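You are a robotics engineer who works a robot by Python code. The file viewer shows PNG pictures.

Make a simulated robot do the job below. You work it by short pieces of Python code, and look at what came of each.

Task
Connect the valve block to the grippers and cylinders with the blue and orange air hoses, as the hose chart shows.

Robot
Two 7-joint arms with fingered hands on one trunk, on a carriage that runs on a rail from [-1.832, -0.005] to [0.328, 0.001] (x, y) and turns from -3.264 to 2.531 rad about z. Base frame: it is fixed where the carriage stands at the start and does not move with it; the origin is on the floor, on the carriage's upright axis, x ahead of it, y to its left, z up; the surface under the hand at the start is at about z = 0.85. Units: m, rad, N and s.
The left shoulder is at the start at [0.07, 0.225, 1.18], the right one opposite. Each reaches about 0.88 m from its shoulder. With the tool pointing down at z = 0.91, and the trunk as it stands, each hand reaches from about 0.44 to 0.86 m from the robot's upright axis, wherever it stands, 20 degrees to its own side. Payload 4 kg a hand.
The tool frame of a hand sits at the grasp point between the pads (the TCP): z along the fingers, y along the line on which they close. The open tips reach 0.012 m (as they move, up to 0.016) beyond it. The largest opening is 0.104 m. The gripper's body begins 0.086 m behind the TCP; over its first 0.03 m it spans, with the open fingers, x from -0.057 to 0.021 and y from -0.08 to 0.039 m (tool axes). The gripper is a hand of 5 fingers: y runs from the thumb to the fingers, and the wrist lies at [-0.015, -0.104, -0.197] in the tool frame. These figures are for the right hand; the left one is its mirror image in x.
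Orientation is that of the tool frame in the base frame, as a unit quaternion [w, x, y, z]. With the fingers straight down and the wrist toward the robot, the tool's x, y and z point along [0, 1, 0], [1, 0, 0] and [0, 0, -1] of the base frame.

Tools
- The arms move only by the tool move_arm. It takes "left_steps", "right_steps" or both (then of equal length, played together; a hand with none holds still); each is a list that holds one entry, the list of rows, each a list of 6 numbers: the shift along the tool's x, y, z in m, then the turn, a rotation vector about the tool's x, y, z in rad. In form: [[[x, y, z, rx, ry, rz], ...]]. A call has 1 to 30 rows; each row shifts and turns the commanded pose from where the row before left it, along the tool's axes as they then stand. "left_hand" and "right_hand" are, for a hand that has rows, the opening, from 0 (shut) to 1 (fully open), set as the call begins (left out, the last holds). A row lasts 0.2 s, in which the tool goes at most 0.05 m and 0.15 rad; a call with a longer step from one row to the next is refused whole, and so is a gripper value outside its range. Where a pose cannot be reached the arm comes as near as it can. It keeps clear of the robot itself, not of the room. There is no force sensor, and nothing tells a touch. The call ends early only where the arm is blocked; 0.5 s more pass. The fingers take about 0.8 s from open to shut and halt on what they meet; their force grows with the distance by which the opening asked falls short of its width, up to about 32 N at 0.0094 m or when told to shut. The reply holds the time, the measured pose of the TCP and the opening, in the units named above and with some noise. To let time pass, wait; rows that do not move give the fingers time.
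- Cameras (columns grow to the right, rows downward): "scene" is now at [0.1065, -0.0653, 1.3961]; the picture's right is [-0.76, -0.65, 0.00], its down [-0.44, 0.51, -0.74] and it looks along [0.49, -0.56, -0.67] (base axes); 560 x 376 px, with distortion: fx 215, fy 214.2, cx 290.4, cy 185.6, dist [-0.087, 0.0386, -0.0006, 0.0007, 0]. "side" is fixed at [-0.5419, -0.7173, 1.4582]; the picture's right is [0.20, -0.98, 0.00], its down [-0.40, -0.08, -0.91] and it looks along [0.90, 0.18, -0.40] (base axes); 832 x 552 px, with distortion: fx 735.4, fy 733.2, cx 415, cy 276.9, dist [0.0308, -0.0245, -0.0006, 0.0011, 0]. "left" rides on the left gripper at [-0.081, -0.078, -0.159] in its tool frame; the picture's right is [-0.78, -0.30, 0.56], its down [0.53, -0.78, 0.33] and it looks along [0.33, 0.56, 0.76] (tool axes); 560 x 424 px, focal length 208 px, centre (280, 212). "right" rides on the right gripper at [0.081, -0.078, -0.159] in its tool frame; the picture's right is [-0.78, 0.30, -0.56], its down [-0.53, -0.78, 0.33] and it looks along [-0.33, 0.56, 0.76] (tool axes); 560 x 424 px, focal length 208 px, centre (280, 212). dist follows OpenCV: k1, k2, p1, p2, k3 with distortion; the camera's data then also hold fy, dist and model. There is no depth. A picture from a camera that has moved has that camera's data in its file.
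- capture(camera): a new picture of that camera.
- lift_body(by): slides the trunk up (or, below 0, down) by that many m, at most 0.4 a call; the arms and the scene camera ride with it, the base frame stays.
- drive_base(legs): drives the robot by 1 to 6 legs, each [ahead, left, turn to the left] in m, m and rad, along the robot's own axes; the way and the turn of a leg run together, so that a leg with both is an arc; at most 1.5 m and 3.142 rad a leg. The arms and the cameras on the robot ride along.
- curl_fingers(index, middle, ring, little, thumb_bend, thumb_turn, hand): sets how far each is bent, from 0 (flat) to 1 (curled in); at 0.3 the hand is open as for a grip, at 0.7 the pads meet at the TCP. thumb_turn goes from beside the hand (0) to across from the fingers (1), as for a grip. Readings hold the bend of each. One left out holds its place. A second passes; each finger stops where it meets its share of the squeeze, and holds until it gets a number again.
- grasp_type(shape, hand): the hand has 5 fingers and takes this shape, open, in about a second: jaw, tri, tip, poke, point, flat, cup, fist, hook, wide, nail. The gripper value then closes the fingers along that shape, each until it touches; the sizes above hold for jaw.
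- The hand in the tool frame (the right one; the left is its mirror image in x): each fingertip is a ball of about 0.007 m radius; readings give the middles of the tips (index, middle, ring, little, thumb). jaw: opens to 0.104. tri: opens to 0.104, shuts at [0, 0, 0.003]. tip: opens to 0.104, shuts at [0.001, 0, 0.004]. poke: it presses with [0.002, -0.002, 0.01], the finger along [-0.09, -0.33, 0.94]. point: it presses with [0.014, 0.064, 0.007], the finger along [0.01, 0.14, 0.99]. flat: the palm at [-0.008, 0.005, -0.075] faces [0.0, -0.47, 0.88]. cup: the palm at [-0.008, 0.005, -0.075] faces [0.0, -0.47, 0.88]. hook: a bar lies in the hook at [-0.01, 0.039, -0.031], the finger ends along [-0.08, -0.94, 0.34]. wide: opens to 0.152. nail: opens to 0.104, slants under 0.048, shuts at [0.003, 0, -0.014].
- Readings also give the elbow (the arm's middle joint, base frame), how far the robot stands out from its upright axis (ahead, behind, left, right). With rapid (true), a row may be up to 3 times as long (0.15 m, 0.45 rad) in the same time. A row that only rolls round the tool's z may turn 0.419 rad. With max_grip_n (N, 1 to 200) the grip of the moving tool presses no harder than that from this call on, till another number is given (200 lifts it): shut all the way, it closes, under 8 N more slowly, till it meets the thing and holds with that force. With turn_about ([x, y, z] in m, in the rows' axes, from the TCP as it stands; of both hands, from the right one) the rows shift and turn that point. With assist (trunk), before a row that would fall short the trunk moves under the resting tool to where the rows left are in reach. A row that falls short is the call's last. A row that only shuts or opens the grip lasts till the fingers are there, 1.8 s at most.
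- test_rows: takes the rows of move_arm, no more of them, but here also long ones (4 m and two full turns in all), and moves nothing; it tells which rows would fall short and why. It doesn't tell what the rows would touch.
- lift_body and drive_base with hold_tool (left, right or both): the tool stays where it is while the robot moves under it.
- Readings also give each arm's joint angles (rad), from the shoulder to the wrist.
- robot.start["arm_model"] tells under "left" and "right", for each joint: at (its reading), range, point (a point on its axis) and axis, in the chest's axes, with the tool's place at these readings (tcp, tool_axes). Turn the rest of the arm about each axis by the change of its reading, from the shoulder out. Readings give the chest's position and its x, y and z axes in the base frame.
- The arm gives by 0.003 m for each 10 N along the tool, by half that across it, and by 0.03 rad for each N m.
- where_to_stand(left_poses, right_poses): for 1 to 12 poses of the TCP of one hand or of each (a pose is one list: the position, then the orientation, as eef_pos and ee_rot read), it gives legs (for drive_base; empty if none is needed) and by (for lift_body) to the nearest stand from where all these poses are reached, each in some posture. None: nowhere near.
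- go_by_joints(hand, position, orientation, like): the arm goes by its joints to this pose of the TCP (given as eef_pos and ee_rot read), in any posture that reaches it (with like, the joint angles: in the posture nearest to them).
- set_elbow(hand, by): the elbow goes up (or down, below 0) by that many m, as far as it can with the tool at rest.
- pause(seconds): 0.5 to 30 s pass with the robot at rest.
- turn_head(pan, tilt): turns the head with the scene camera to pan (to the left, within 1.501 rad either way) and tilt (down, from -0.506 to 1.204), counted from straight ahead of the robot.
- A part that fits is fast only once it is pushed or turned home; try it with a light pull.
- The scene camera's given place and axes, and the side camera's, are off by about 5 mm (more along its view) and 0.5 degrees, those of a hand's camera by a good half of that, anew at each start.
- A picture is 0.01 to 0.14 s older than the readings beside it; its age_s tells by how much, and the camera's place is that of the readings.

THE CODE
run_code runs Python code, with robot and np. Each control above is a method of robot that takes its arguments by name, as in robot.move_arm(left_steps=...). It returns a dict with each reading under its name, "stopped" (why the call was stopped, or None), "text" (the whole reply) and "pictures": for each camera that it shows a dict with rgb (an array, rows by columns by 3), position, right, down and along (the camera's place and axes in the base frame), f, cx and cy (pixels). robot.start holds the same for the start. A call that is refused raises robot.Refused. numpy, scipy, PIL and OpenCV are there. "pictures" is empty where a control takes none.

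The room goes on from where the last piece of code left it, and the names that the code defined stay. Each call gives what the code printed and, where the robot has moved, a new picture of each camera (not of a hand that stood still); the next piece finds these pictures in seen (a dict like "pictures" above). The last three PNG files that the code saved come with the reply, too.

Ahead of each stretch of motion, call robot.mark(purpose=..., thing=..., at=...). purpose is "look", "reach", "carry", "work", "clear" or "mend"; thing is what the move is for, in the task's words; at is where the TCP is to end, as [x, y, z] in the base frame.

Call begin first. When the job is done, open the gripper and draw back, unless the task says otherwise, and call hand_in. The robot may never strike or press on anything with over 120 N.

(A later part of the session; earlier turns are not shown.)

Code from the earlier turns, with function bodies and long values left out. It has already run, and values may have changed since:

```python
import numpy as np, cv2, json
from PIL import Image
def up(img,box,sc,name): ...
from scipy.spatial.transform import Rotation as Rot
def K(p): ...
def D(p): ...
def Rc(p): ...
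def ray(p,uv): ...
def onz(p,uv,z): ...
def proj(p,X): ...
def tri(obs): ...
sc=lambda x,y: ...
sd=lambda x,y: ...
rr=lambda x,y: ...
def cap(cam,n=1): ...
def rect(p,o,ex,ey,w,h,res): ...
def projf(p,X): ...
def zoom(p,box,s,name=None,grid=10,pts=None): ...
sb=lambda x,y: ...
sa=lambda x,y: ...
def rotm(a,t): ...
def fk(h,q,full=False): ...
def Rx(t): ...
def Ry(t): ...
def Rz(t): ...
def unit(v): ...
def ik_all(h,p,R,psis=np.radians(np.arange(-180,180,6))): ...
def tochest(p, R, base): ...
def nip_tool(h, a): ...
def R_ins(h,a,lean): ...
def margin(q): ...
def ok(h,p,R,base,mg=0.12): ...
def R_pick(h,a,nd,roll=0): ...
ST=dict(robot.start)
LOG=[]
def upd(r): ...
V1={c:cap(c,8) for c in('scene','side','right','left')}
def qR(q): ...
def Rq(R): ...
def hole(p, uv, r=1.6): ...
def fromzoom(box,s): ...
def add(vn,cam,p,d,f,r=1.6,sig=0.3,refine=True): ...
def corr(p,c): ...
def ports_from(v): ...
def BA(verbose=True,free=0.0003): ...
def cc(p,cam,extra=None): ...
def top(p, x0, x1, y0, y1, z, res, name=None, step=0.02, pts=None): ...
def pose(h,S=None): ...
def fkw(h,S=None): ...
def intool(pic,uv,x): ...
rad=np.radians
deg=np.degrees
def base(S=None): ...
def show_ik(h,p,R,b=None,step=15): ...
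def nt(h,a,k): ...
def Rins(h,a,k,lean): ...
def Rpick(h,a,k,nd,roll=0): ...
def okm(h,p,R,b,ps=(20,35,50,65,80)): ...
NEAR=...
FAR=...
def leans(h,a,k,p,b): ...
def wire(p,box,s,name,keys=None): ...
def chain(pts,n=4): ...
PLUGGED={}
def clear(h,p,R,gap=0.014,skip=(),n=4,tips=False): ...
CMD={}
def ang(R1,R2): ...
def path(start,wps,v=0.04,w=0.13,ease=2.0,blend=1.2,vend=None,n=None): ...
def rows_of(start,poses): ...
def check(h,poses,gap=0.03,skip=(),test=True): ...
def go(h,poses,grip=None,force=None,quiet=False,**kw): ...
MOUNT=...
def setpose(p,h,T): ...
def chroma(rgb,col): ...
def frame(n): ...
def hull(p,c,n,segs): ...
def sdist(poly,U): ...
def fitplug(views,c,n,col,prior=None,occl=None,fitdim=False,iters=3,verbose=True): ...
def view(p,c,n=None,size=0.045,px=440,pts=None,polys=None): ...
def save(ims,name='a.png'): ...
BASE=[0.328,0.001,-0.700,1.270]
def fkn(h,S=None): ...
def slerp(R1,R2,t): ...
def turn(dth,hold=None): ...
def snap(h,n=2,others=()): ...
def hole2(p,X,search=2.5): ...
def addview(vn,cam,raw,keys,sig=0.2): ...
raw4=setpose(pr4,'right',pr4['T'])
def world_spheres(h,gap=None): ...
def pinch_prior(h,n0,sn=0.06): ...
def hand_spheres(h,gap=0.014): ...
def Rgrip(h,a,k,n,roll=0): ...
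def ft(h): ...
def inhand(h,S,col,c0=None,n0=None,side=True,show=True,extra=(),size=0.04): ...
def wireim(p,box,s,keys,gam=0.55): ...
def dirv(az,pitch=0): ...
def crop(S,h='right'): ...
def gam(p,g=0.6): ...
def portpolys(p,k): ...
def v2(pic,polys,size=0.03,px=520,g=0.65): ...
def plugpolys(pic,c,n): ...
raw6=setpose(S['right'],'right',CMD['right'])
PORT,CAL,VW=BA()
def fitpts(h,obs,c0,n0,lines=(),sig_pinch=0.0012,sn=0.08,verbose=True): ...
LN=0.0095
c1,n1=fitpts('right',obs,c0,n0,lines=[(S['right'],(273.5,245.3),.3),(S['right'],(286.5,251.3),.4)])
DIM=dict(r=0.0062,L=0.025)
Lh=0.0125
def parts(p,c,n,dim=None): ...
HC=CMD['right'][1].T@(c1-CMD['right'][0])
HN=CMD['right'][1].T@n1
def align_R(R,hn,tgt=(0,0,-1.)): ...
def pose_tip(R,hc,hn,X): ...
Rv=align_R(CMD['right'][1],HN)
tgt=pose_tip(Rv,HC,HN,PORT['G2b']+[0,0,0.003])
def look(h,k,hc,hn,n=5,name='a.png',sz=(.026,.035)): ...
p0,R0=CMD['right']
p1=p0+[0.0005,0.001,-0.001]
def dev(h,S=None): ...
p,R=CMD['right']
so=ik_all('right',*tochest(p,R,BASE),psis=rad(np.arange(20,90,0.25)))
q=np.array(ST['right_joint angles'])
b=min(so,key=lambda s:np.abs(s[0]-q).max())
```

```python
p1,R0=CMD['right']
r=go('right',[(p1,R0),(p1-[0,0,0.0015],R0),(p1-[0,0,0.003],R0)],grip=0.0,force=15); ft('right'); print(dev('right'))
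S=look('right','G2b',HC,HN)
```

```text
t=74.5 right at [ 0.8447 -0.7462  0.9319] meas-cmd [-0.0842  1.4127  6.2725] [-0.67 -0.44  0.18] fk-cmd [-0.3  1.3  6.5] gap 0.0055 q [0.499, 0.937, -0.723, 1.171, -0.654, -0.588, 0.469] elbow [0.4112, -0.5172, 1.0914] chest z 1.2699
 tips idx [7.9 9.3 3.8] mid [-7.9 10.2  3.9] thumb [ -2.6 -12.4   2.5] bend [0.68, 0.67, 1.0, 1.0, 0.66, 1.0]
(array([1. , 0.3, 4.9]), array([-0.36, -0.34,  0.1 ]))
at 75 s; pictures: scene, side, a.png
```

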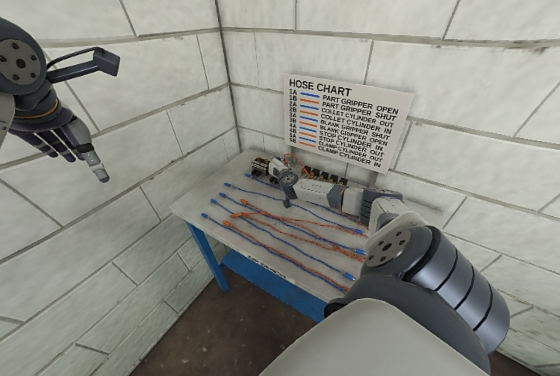

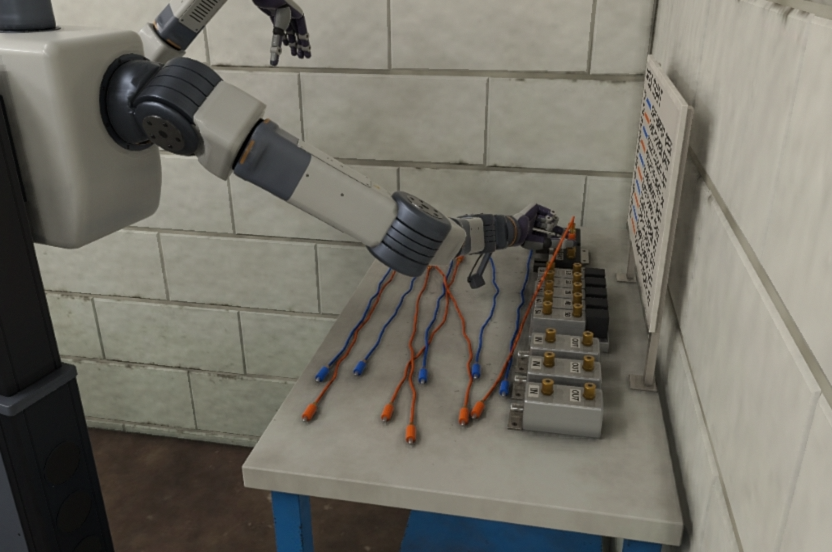

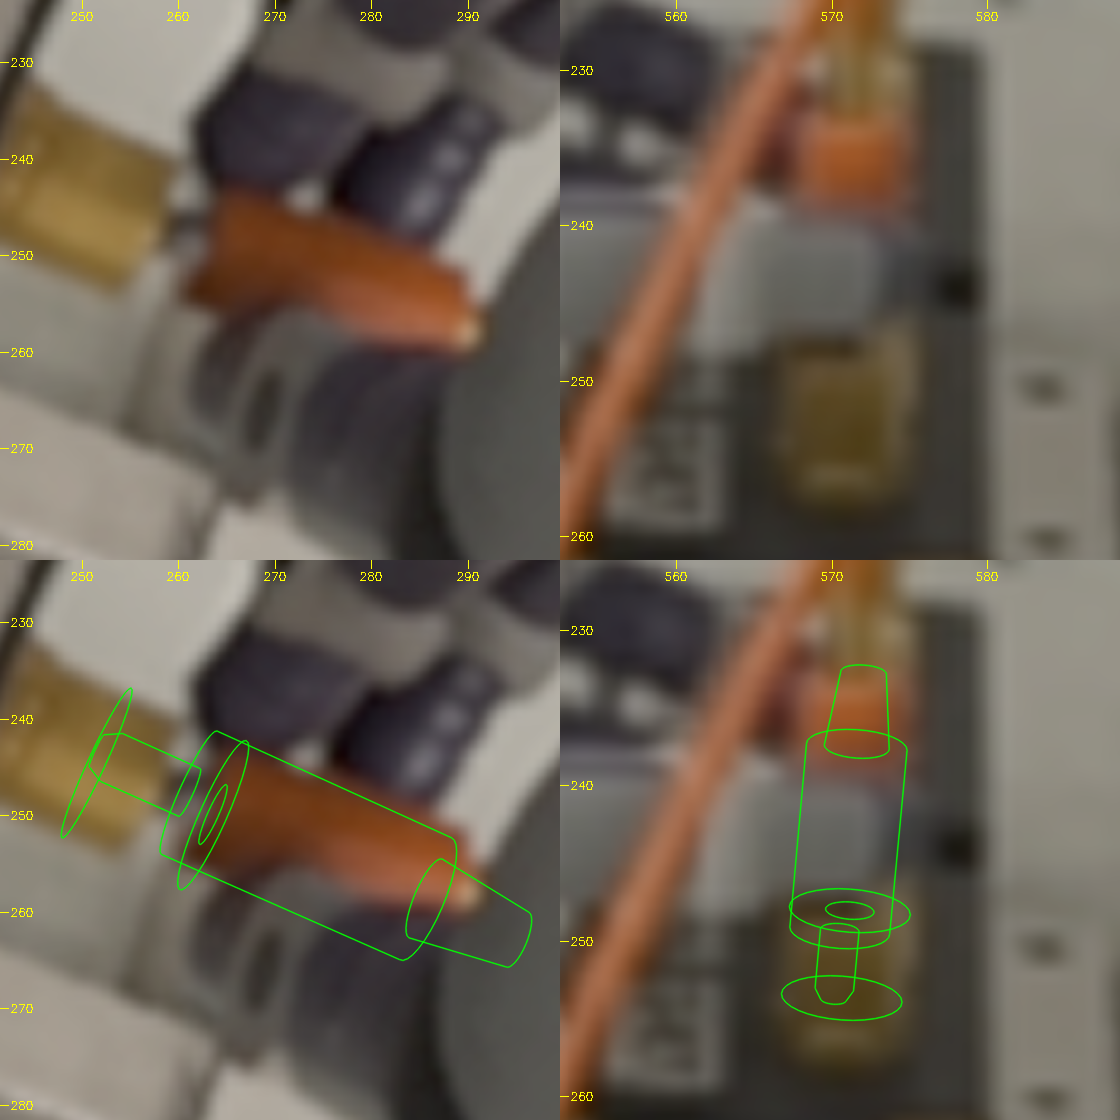

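```python
p1,R0=CMD['right']
r=go('right',[(p1+[0,0,z],R0) for z in(0.003,0.006,0.0085,0.0100)]); ft('right'); print(dev('right'))
S=look('right','G2b',HC,HN)
```

```text
t=75.5 right at [ 0.8445 -0.7464  0.9338] meas-cmd [-0.2842  1.2127 -1.8275] [-0.07  0.02  0.17] fk-cmd [-0.5  0.9  0.9] gap 0.0053 q [0.501, 0.951, -0.726, 1.192, -0.616, -0.595, 0.442] elbow [0.4075, -0.519, 1.0974] chest z 1.2712
 tips idx [7.5 9.3 4.5] mid [-7.9 10.2  3.9] thumb [  0.4 -13.1   3.3] bend [0.68, 0.68, 1.0, 1.0, 0.66, 1.0]
(array([ 0.1,  0.8, -0.5]), array([-0.05, -0.08,  0.05]))
at 75 s; pictures: scene, side, a.png
```

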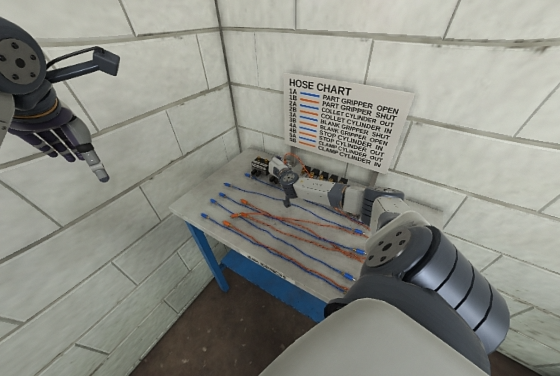

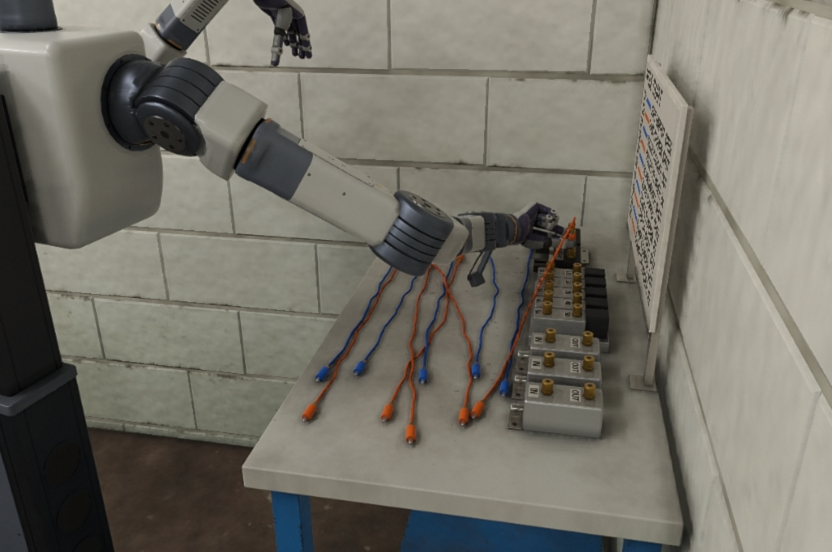

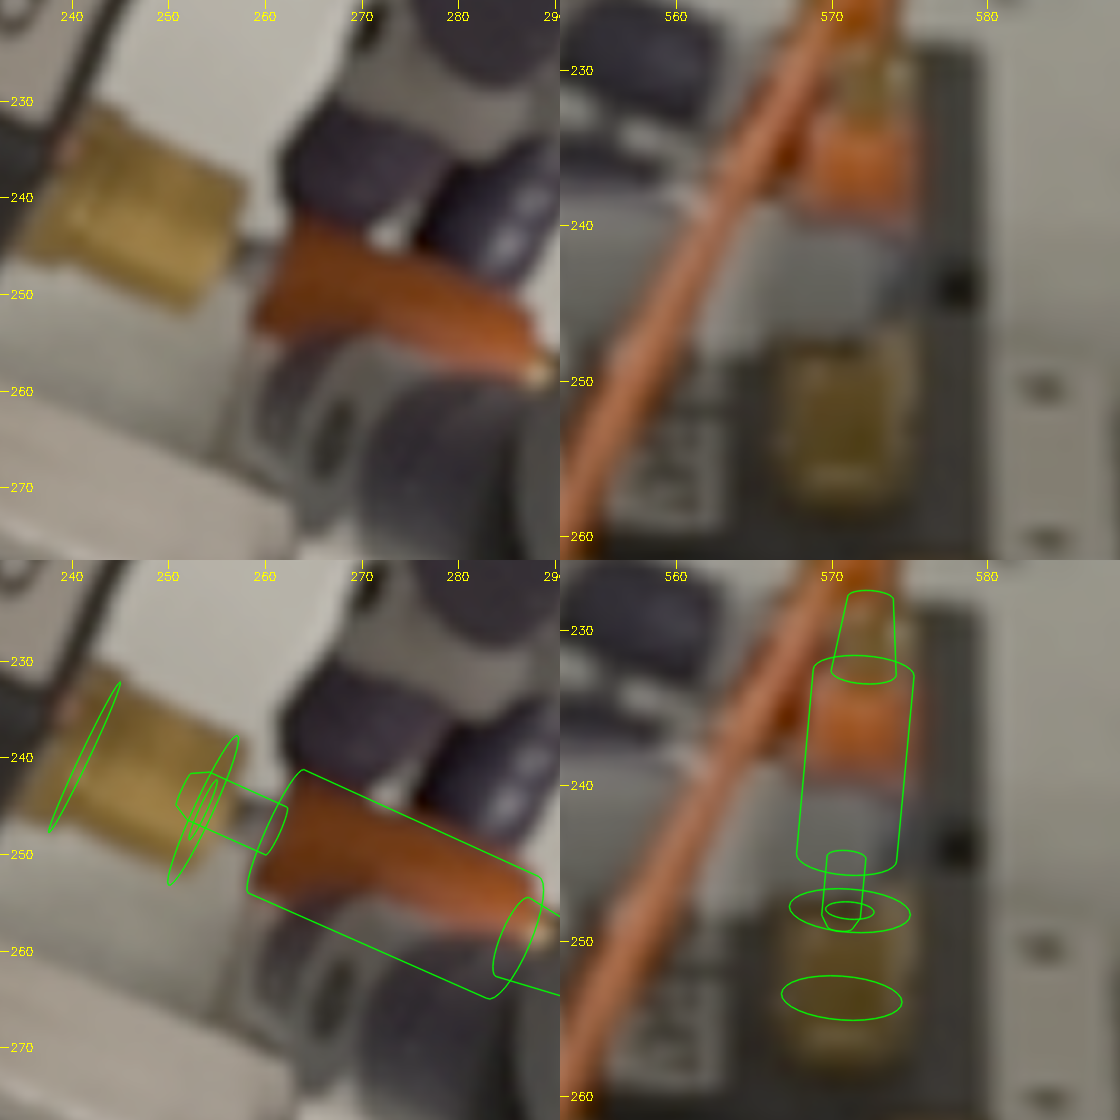

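```python
def upright(pic,X,w=0.044,z0=-0.022,z1=0.052,res=0.0001,g=0.65,marks=True):
    d=X-pic['position']; d[2]=0; d=unit(d); ex=np.array([d[1],-d[0],0])   # picture right
    im=rect(gam(pic,g),X-ex*w/2+[0,0,z1],ex,(0,0,-1),w,z1-z0,res).copy()
    H,W=im.shape[:2]
    for mm in range(-20,21,5):
        u=int(round(W/2+mm*1e-3/res)); cv2.line(im,(u,H-10),(u,H),(255,255,0),1); cv2.putText(im,str(mm),(u-8,H-14),0,.36,(255,255,0),1)
    for mm in range(int(z0*1e3)//5*5+5,int(z1*1e3),5):
        v=int(round((z1-mm*1e-3)/res)); cv2.line(im,(0,v),(8,v),(255,255,0),1); cv2.putText(im,str(mm),(10,v+4),0,.36,(255,255,0),1)
    if marks:
        for v in range(0,H,12): cv2.line(im,(W//2,v),(W//2,v+3),(0,255,0),1)
    cv2.putText(im,'right=az %d'%round(deg(np.arctan2(ex[1],ex[0]))),(W-110,14),0,.42,(255,255,0),1)
    return im
S=snap('right',8); S['side']=cc(cap('side',16),'side',VW['side'])
save([upright(S['right'],PORT['G2b']),upright(S['side'],PORT['G2b']),upright(cc(raw6,'right',VW['r6']),PORT['G2b'],z0=-0.012,z1=0.062)])
```

```text
at 75 s; pictures: a.png
```

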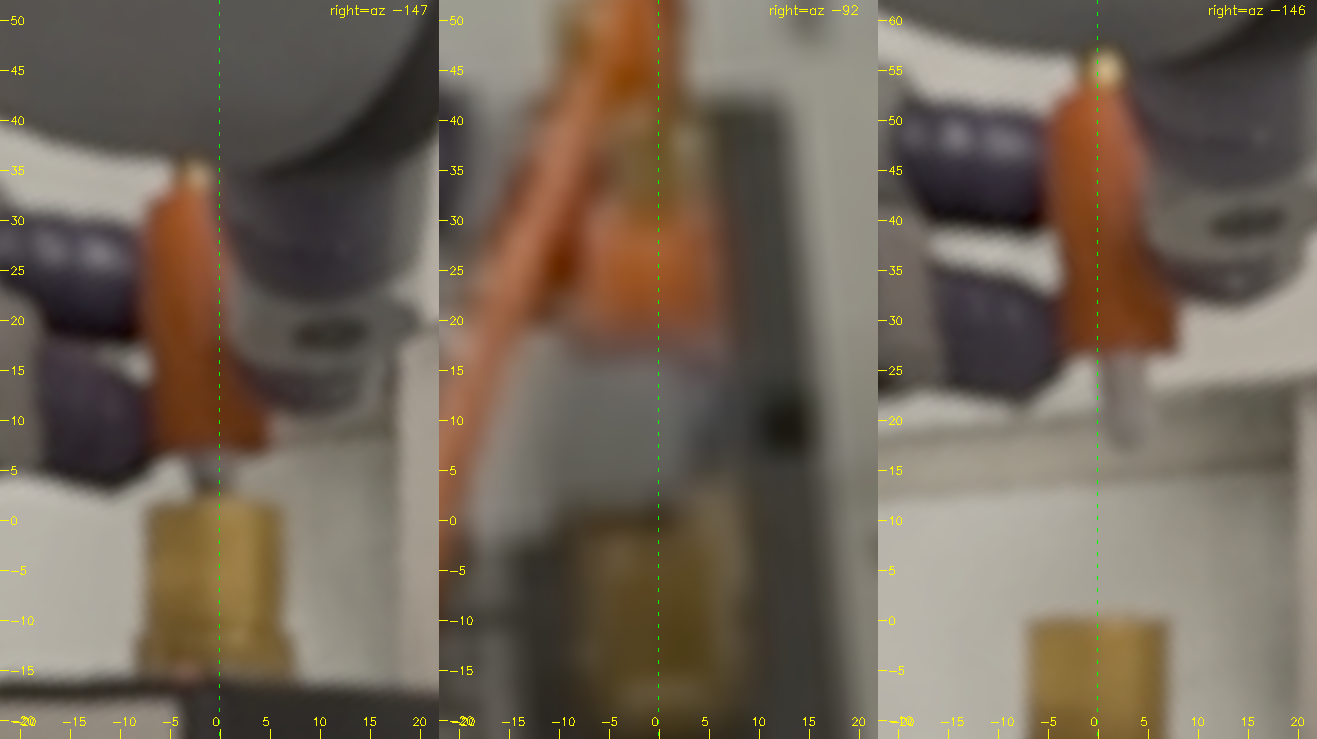

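```python
def rot_about(T,X,Rw): return (X+Rw@(T[0]-X),Rw@T[1])
lat=dirv(213)
Rw=rotm(np.cross([0,0,1.],lat),rad(3.5))   # top goes toward lat
T=rot_about(CMD['right'],PORT['G2b']-[0,0,0.003],Rw)
p1=T[0]+lat*0.0003; R1=T[1]
r=go('right',[(p1-[0,0,0.002],R1),(p1-[0,0,0.004],R1),(p1-[0,0,0.007],R1),(p1-[0,0,0.009],R1)]); ft('right'); print(dev('right'))
S=snap('right',6); S['side']=cc(cap('side',12),'side',VW['side'])
save([upright(S['right'],PORT['G2b']),upright(S['side'],PORT['G2b'])])
```

```text
t=76.5 right at [ 0.8425 -0.748   0.9346] meas-cmd [-0.9266  0.4943  7.7317] [-0.47 -0.29 -0.15] fk-cmd [-0.2  0.9  6.6] gap 0.0053 q [0.475, 0.937, -0.686, 1.176, -0.689, -0.574, 0.545] elbow [0.4067, -0.5138, 1.092] chest z 1.2698
 tips idx [7.5 9.3 4.5] mid [-7.9 10.2  3.9] thumb [  0.1 -14.    3.4] bend [0.68, 0.68, 1.0, 1.0, 0.66, 1.0]
(array([ 0.7, -0.1,  5.1]), array([-0.13, -0.45, -0.1 ]))
at 77 s; pictures: scene, right, side, a.png
```

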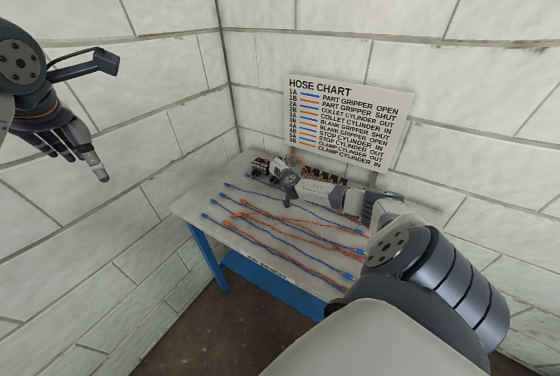

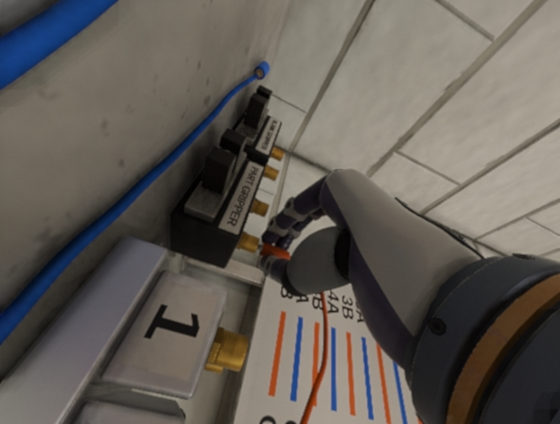

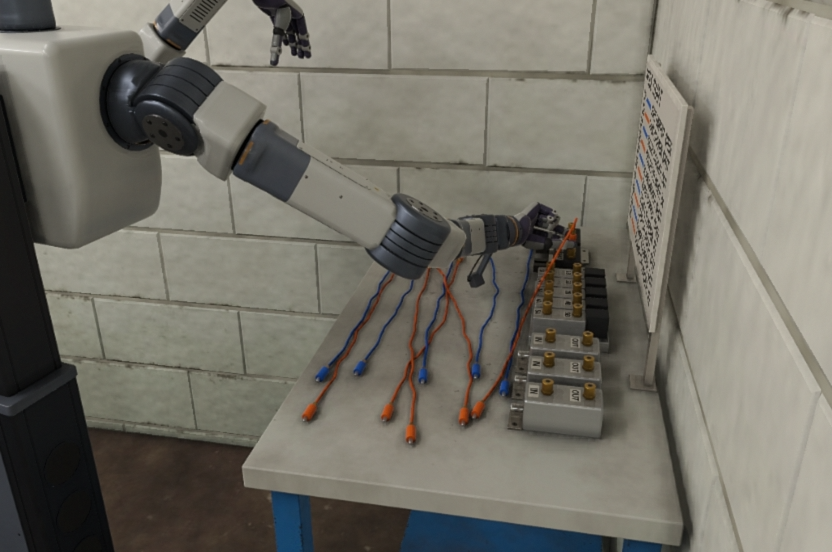

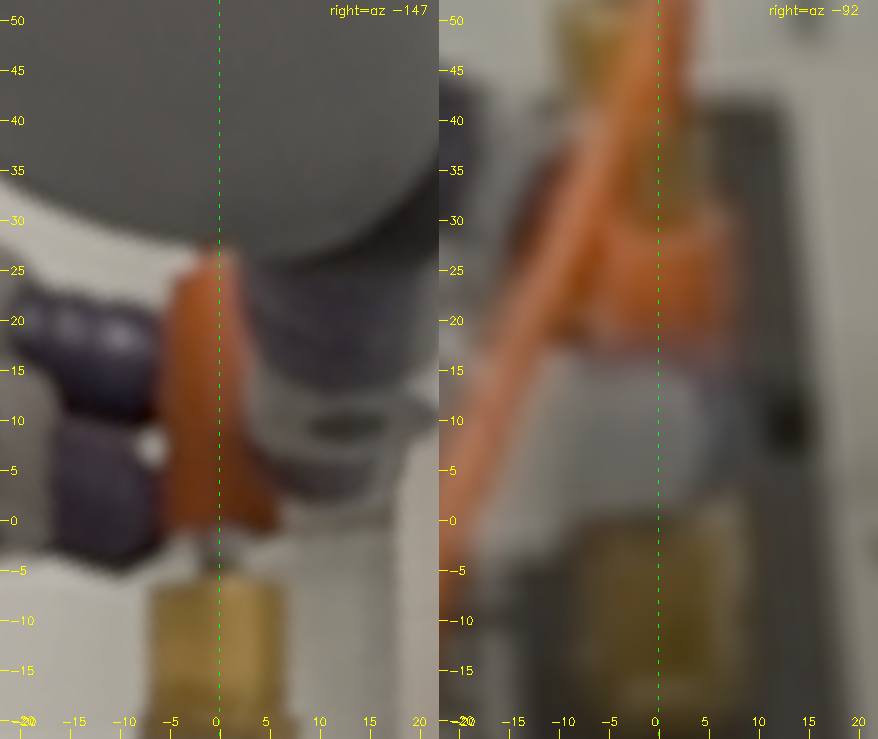

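```python
p1,R1=CMD['right']
r=go('right',[(p1+[0,0,z],R1) for z in(0.004,0.007,0.0095,0.0115)]); ft('right'); print(dev('right'))
S=snap('right',6); S['side']=cc(cap('side',12),'side',VW['side'])
save([upright(S['right'],PORT['G2b']),upright(S['side'],PORT['G2b'])])
```

```text
t=77.5 right at [ 0.8412 -0.7483  0.9365] meas-cmd [-2.2266  0.1943 -1.8683] [ 0.19  0.11 -0.08] fk-cmd [-0.8  0.2 -1.1] gap 0.0052 q [0.475, 0.953, -0.689, 1.199, -0.648, -0.579, 0.517] elbow [0.4076, -0.5196, 1.0942] chest z 1.2712
 tips idx [7.5 9.3 4.5] mid [-7.9 10.2  3.9] thumb [  1.8 -13.1   3. ] bend [0.67, 0.68, 1.0, 1.0, 0.66, 1.0]
(array([-0.4,  0.6, -2. ]), array([ 0.24, -0.14, -0.03]))
at 78 s; pictures: scene, side, a.png
```

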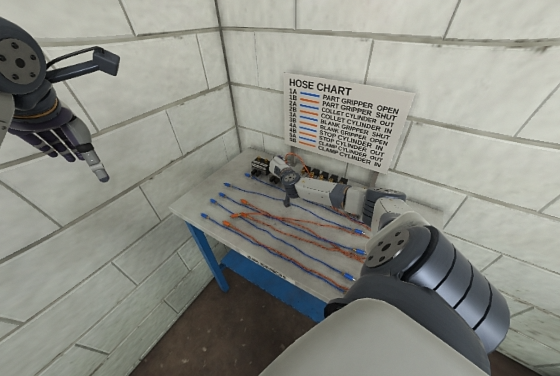

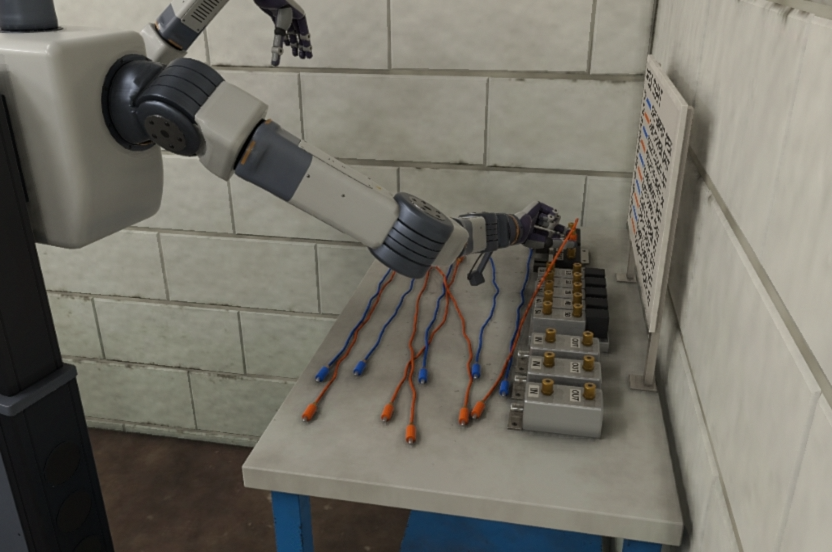

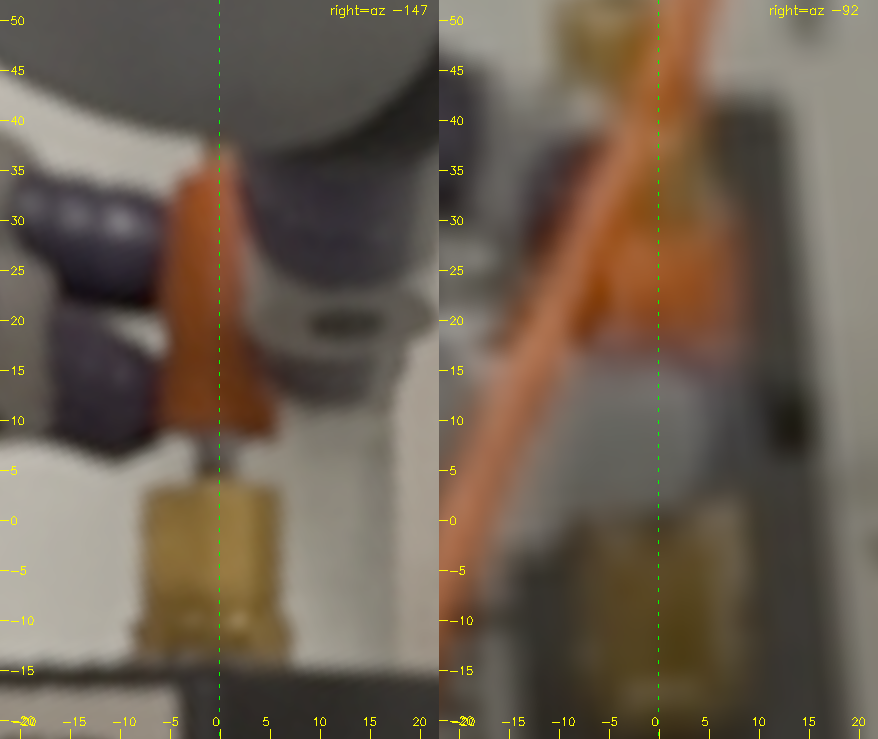

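```python
p1,R1=CMD['right']
back=unit(np.r_[-R1[:2,2],0])
robot.mark(purpose='clear',thing='orange air hose at PART GRIPPER SHUT',at=[float(x) for x in p1+back*0.07+[0,0,0.02]])
r=go('right',[(p1-[0,0,0.0045],R1)])
p1=CMD['right'][0]
r=go('right',[(p1,R1),(p1,R1)]+path((p1,R1),[(p1+back*0.03+[0,0,0.003],R1,0.015),(p1+back*0.08+[0,0,0.025],R1,0.03)],ease=1.5),grip=0.25)
PLUGGED['G2b']='o'
A3=rad(79)
def oks(h,p,R,b,ps=(20,35,50,65,80,95)):
    so=[(round(deg(s[2])),s[0]) for s in ik_all(h,*tochest(p,R,b),psis=rad(ps)) if s[0][3]>0.35 and margin(s[0])>0.1]
    return so
for th,z in[(-0.5,1.27),(-0.2,1.27),(0.1,1.27),(0.1,1.33),(0.1,1.2),(0.3,1.27)]:
    b=(0.328,0,th,z)
    print(th,z,'near',[len(oks('right',(*p,0.859),Rpick('right',A3,-1,np.pi),b)) for p in NEAR.values()],'far',[len(oks('right',(*p,0.859),Rpick('right',A3,-1,0),b)) for p in FAR.values()],{k:leans('right',A3,-1,PORT[k],b) for k in('G1a','1B','5B','C1o','C2o','C3o','C3i')})
for p in((0.35,-0.63),(0.292,-0.394)):
    for s_ in oks('right',(*p,0.859),Rpick('right',A3,-1,np.pi),(0.328,0,-0.2,1.27)): print(p,s_[0],s_[1].round(2))
```

```text
t=78.3 right at [ 0.8411 -0.7484  0.9362] meas-cmd [-2.3266  0.0943  2.3317] [-0.07 -0.21 -0.07] fk-cmd [-1.5  2.   1. ] gap 0.0058 q [0.473, 0.948, -0.688, 1.192, -0.663, -0.576, 0.524] elbow [0.4077, -0.5219, 1.0944] chest z 1.2703
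t=81.1 right at [ 0.8275 -0.6705  0.9589] meas-cmd [-0.6556 -0.5346  0.0317] [-0.07 -0.21 -0.07] fk-cmd [-0.7  0.8 -0.4] gap 0.025 q [0.389, 1.019, -0.712, 1.538, -0.532, -0.845, 0.41] elbow [0.3801, -0.5296, 1.1002] chest z 1.2702
-0.5 1.27 near [4, 2, 4, 4, 4, 4, 4, 6, 4, 6] far [0, 9, 0, 8, 0, 8, 8, 0, 8, 0] {'G1a': '-', '1B': '60..130', '5B': '20..130', 'C1o': '10..130', 'C2o': '-10..130', 'C3o': '-20..120', 'C3i': '0..130'}
-0.2 1.27 near [2, 4, 4, 4, 4, 6, 2, 4, 0, 4] far [0, 8, 0, 8, 0, 8, 8, 0, 8, 8] {'G1a': '-', '1B': '40..130', '5B': '10..130', 'C1o': '-10..130', 'C2o': '-20..120', 'C3o': '-30..150', 'C3i': '0..160'}
0.1 1.27 near [4, 2, 2, 2, 4, 0, 0, 2, 0, 0] far [0, 8, 0, 8, 8, 8, 8, 8, 8, 8] {'G1a': '90..120', '1B': '30..130', '5B': '0..160', 'C1o': '-10..150', 'C2o': '-20..110', 'C3o': '-30..100', 'C3i': '-20..150'}
0.1 1.33 near [6, 8, 6, 4, 4, 2, 0, 2, 2, 2] far [0, 8, 0, 8, 8, 8, 7, 8, 8, 8] {'G1a': '-', '1B': '40..120', '5B': '10..150', 'C1o': '0..140', 'C2o': '-10..140', 'C3o': '-20..130', 'C3i': '-30..140'}
0.1 1.2 near [0, 0, 2, 0, 2, 0, 0, 0, 0, 0] far [9, 9, 9, 8, 9, 8, 8, 9, 7, 9] {'G1a': '80..130', '1B': '20..150', '5B': '0..150', 'C1o': '-10..140', 'C2o': '-10..130', 'C3o': '-20..120', 'C3i': '-10..130'}
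0.3 1.27 near [2, 0, 2, 0, 0, 0, 0, 0, 0, 0] far [9, 8, 8, 8, 8, 8, 8, 8, 8, 8] {'G1a': '80..120', '1B': '30..130', '5B': '0..120', 'C1o': '-10..110', 'C2o': '-20..100', 'C3o': '-20..100', 'C3i': '-30..100'}
(0.35, -0.63) 95 [-0.88  1.12  0.61  1.31  1.72 -1.77 -2.28]
(0.35, -0.63) 95 [-0.88  1.12  0.61  1.31 -1.42  1.77  0.86]
at 81 s; pictures: scene, right, side
```

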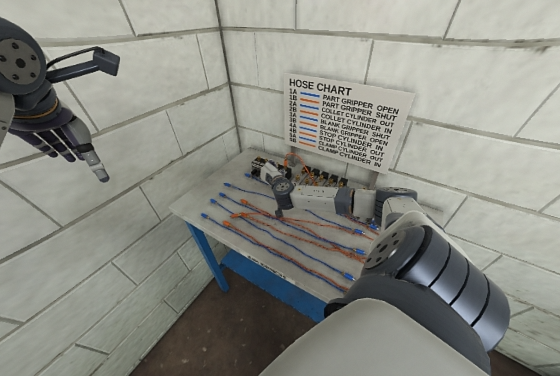

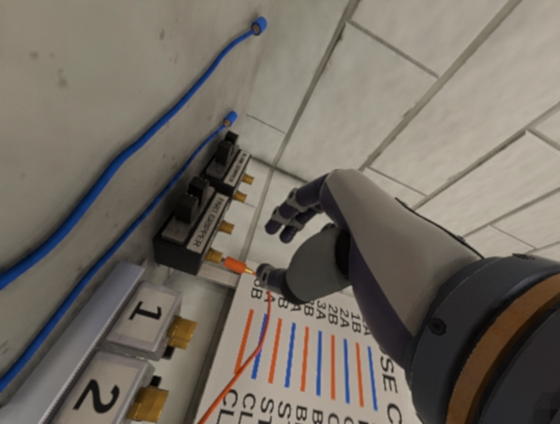

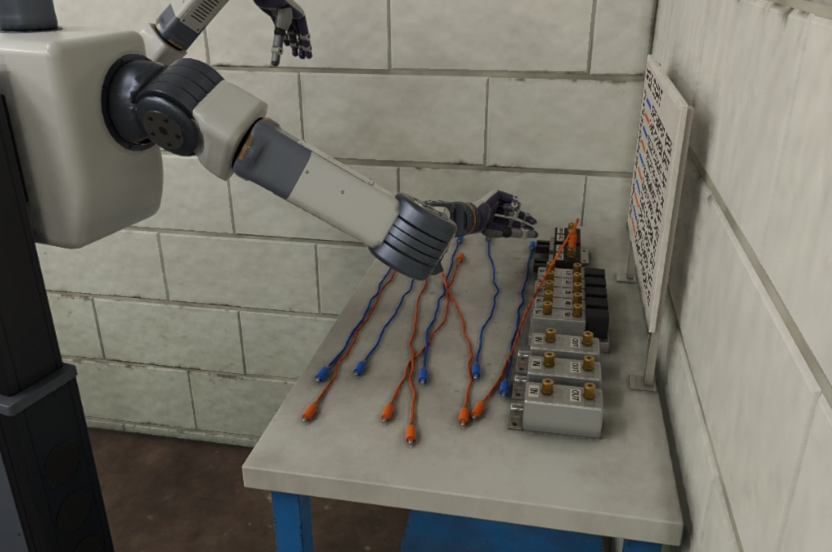

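```python
S=snap('right',6); S['side']=cc(cap('side',12),'side',VW['side'])
save([upright(S['right'],PORT['G2b']),upright(S['side'],PORT['G2b']),upright(S['right'],PORT['G2b'],w=0.3,z0=-0.07,z1=0.152,res=0.0003)[:740]])
zoom(S['side'],(440,200,620,440),4.5,'b.png',grid=20)
c_,n_=fitplug([(S['right'],1),(S['side'],1)],PORT['G2b']+[0,0,0.0175],(0,0,-1),'o')
cN,nN=fitplug([(S['side'],1)],onz(S['side'],(479,409),0.8545),dirv(170),'o',prior=lambda c,n:[(c[2]-0.8545)/0.0005,n[2]/0.02])
```

```text
Traceback (most recent call last):
  File "code54", line 3, in <module>
    save([upright(S['right'],PORT['G2b']),upright(S['side'],PORT['G2b']),upright(S['right'],PORT['G2b'],w=0.3,z0=-0.07,z1=0.152,res=0.0003)[:740]])
    ~~~~^^^^^^^^^^^^^^^^^^^^^^^^^^^^^^^^^^^^^^^^^^^^^^^^^^^^^^^^^^^^^^^^^^^^^^^^^^^^^^^^^^^^^^^^^^^^^^^^^^^^^^^^^^^^^^^^^^^^^^^^^^^^^^^^^^^^^^^^^^^
  File "code21", line 74, in save
    def save(ims,name='a.png'): Image.fromarray(np.hstack(ims)).save(name)
                                                ~~~~~~~~~^^^^^
ValueError: all the input array dimensions except for the concatenation axis must match exactly, but along dimension 0, the array at index 0 has size 739 and the array at index 2 has size 740
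at 81 s; pictures: none, as the robot has not moved
```

```python
def save(ims,name='a.png'):
    H=max(i.shape[0] for i in ims); Image.fromarray(np.hstack([np.pad(i,((0,H-i.shape[0]),(0,0),(0,0))) for i in ims])).save(name)
save([upright(S['right'],PORT['G2b']),upright(S['side'],PORT['G2b']),upright(S['right'],PORT['G2b'],w=0.2,z0=-0.07,z1=0.152,res=0.0003)])
zoom(S['side'],(440,200,620,440),4,'b.png',grid=20)
c_,n_=fitplug([(S['right'],1),(S['side'],1)],PORT['G2b']+[0,0,0.0175],(0,0,-1),'o')
cN,nN=fitplug([(S['side'],1)],onz(S['side'],(479,409),0.8545),dirv(170),'o',prior=lambda c,n:[(c[2]-0.8545)/0.0005,n[2]/0.02])
```

```text
plug [ 0.8416 -0.7526  0.9355] [ 0.1229 -0.0617 -0.9905] az -26.7 sd mm [0.18 0.28 0.21] deg [1.8 1.2] rms 0.27 
plug [ 0.3452 -0.6304  0.8545] [-0.9782  0.2076  0.005 ] az 168.0 sd mm [0.99 0.24 0.5 ] deg [1.3 1.1] rms 0.3
at 81 s; pictures: a.png, b.png
```

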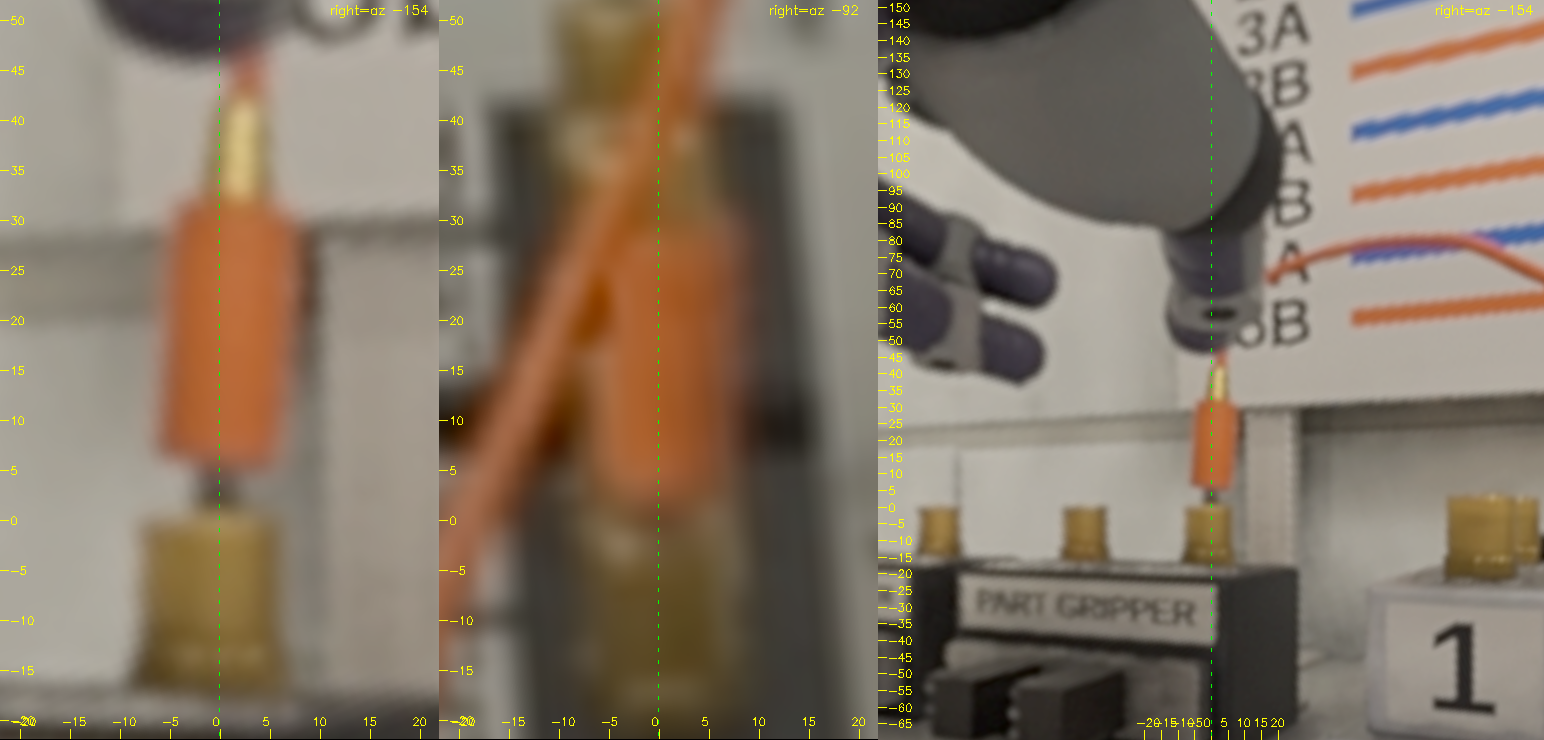

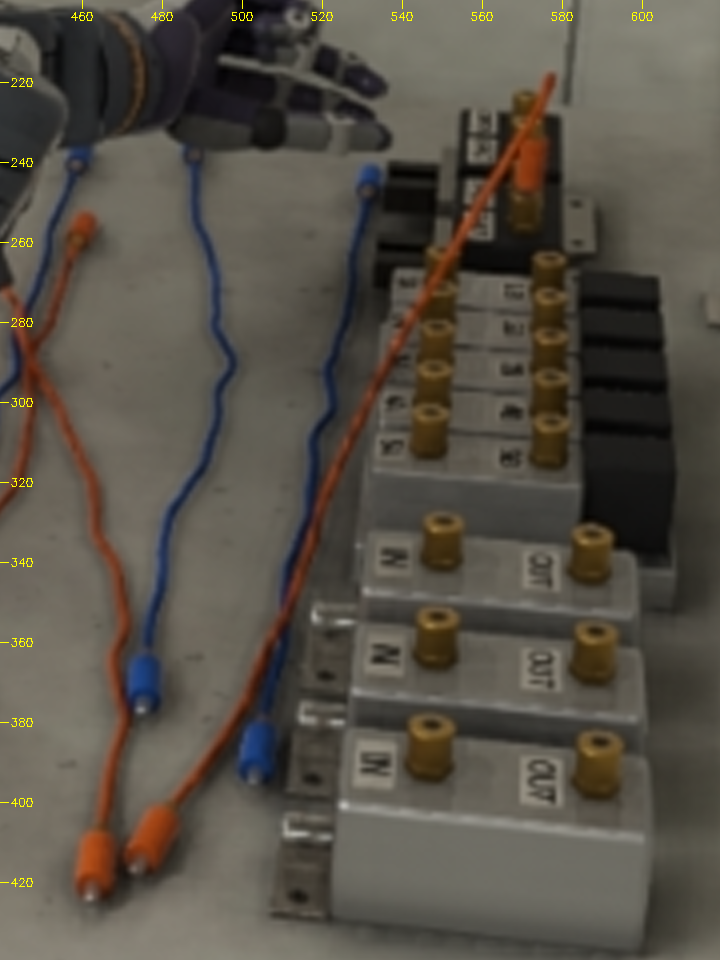

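```python
p,R=CMD['right']; Rcam=Rc(S['right'])
box=np.array([[a,b,c] for a in(-.012,.012) for b in(-.012,.012) for c in(-.024,0.0)])@Rcam.T+p+R@MOUNT['right'][0]
print(box[:,2].min(),(p+R@[0.0856,-0.086,-0.170]))
save([view(gam(S['side']),box.mean(0),None,0.05,500,pts=box)])
b=(0.328,0,0.15,1.2)
A4=rad(83)
for nd in(0,15):
    R=Rgrip('right',A4,-1,dirv(nd),rad(-3)); p=np.array([1.003,-0.672,0.8555])-R@np.array([-0.002,0.003,0.0035]); print(nd,clear('right',p,R,0.022),[(s[0],s[1].round(2)) for s in oks('right',p,R,b) if s[1][5]<0][1:3])
for k in('G2a','G1b','G1a'):
    print(k,leans('right',rad(80),-1,PORT[k]-[0,0,0.005],b),leans('right',rad(80),-1,PORT[k]-[0,0,0.005],(0.328,0,0.3,1.2)))
cB,nB=fitplug([(cc(raw4,'right',VW['r4']),1),(cc(V1['left'],'left',VW['l1']),.7),(S['side'],1)],(1.004,-0.674,0.854),(1,0,0),'b',prior=lambda c,n:[(c[2]-0.8543)/0.0005,n[2]/0.01])
```

```text
0.8942919227691021 [ 0.7147 -0.5011  0.9115]
0 [(-0.0052, 'G1jaw', 'mid'), (0.0084, 'G1', 'mid'), (0.0178, 'table', 'thumb'), (0.0345, 'G1a', 'mid')] [(35, array([ 0.99,  0.76, -0.23,  0.43, -0.04, -1.16,  1.32])), (50, array([ 1.02,  0.81, -0.51,  0.43,  0.19, -1.15,  1.38]))]
15 [(0.0013, 'G1jaw', 'mid'), (0.0062, 'G1', 'mid'), (0.0178, 'table', 'thumb'), (0.0326, 'G1a', 'mid')] [(35, array([ 0.8 ,  0.81, -0.08,  0.66,  0.08, -1.11,  1.04])), (50, array([ 0.83,  0.89, -0.34,  0.66,  0.28, -1.09,  1.14]))]
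G2a 50..140 40..140
G1b 60..140 60..140
G1a 70..130 70..130
plug [ 1.0033 -0.673   0.854 ] [ 1.     -0.0064 -0.007 ] az -0.4 sd mm [0.58 0.19 0.45] deg [1.  0.7] rms 0.13
at 81 s; pictures: a.png
```

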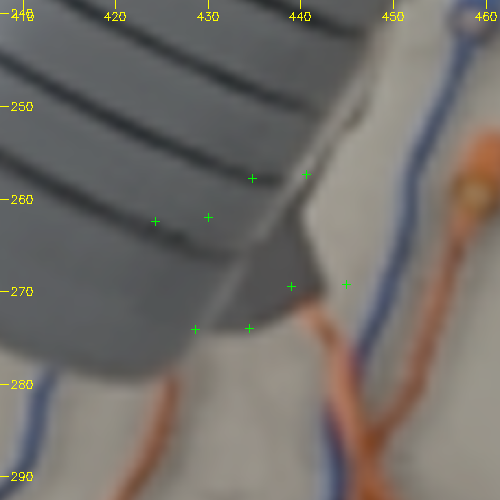

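```python
def resync(h):
    p,R=pose(h); pf,Rf=fkn(h); pw,Rw=fkw(h)
    d=(p+pf)/2-CMD[h][0]-np.array([0,0,0.0005]); dr=(Rot.from_matrix(R@CMD[h][1].T).as_rotvec()+Rot.from_matrix(Rf@CMD[h][1].T).as_rotvec())/2
    print('resync',h,(d*1e3).round(1),deg(dr).round(2))
    CMD[h]=(CMD[h][0]+d,(Rot.from_rotvec(dr).as_matrix() if np.linalg.norm(dr)>0.006 else np.eye(3))@CMD[h][1])
def lift(dz,hold=None):
    r=upd(robot.lift_body(by=dz,**({'hold_tool':hold} if hold else {}))); BASE[3]+=dz; print('chest',ST['chest position'],BASE)
    for h in CMD:
        if hold not in(h,'both'): CMD[h]=(CMD[h][0]+[0,0,dz],CMD[h][1])
GT={'right':np.array([0.0,0,0.0035]),'left':np.array([0.0,0,0.0035])}
Rg=Rgrip('right',A4,-1,dirv(15),rad(-3)); pg=np.array([1.006,-0.672,0.857])-Rg@np.array([0,0.002,0.0035])
robot.mark(purpose='reach',thing='blue air hose, far plug',at=[float(x) for x in pg])
turn(0.45,'right'); lift(-0.07,'right'); resync('right')
r=upd(robot.turn_head(pan=-1.2,tilt=0.65))
p0,R0=CMD['right']
ps=path(CMD['right'],[(np.array([0.93,-0.64,0.965]),slerp(R0,Rg,0.6)),(pg+[0,0.006,0.06],Rg),(pg+[0,0.002,0.03],Rg,0.02)])
check('right',ps,0.024)
r=go('right',ps,grip=0.215); ft('right')
def locate(h,c,n,col,S=None,show=True,side=True,flat=True):
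    S=S or snap(h,3)
    pri=(lambda c,n:[(c[2]-0.8543)/0.001,n[2]/0.015]) if flat else None
    vs=[(S[h],1)]+([(S['side'],0.6)] if side else [])
    c,n=fitplug(vs,c,n,col,prior=pri,occl=world_spheres(h),iters=4)
    if show: save([view(gam(S[h],.75),c,n,0.045,520),view(gam(S['side'],.75),c,n,0.05,520)])
    return c,n
c_,n_=locate('right',cB,nB,'b')
```

```text
base [0.3259, -0.0027, 0.24] [0.3272 0.002  0.2453 1.2705]
left meas-cmd [-2.1  1.8  0.8] [-0.    0.01  0.22] fk-cmd [ 0.   0.1 -0.8]
right meas-cmd [-5.1 -3.3 -0.2] [-0.12 -0.26 -0.13] fk-cmd [-6.3 -5.1  0. ]
chest [0.3277, 0.0009, 1.2027] [0.328, 0.001, np.float64(0.24267122469924923), 1.2]
resync right [-5.7 -4.1 -0.8] [-0.16 -0.23 -0.18]
19 rows; clearance [((0.0086, 'G1jaw', 'mid'), 18), ((0.0121, 'G1jaw', 'mid'), 17), ((0.0235, 'G1', 'mid'), 16)]
every row is in reach
right fingertips at the last pose, as now bent (base frame): [[1.02, -0.685, 0.89], [1.003, -0.69, 0.888], [0.972, -0.667, 0.944], [0.96, -0.669, 0.949], [1.001, -0.648, 0.888]]
t=92.5 right at [ 1.0051 -0.6679  0.8933] meas-cmd [0.076  0.1056 2.9355] [-0.34 -0.17  0.11] fk-cmd [1.1 0.1 4. ] gap 0.0219 q [0.646, 1.058, -0.223, 0.819, 0.379, -1.169, 1.155] elbow [0.634, -0.4592, 1.0738] chest z 1.2022
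 tips idx [10.5 18.   3.1] mid [-9.6 17.4  3.4] thumb [ -0.2 -18.8   2.9] bend [0.61, 0.62, 0.95, 0.96, 0.61, 1.0]
plug [ 1.0021 -0.6723  0.8528] [ 0.998   0.0631 -0.0025] az 3.6 sd mm [1.01 0.44 0.79] deg [2.8 0.9] rms 0.07
at 93 s; pictures: scene, right, left, side, a.png
```

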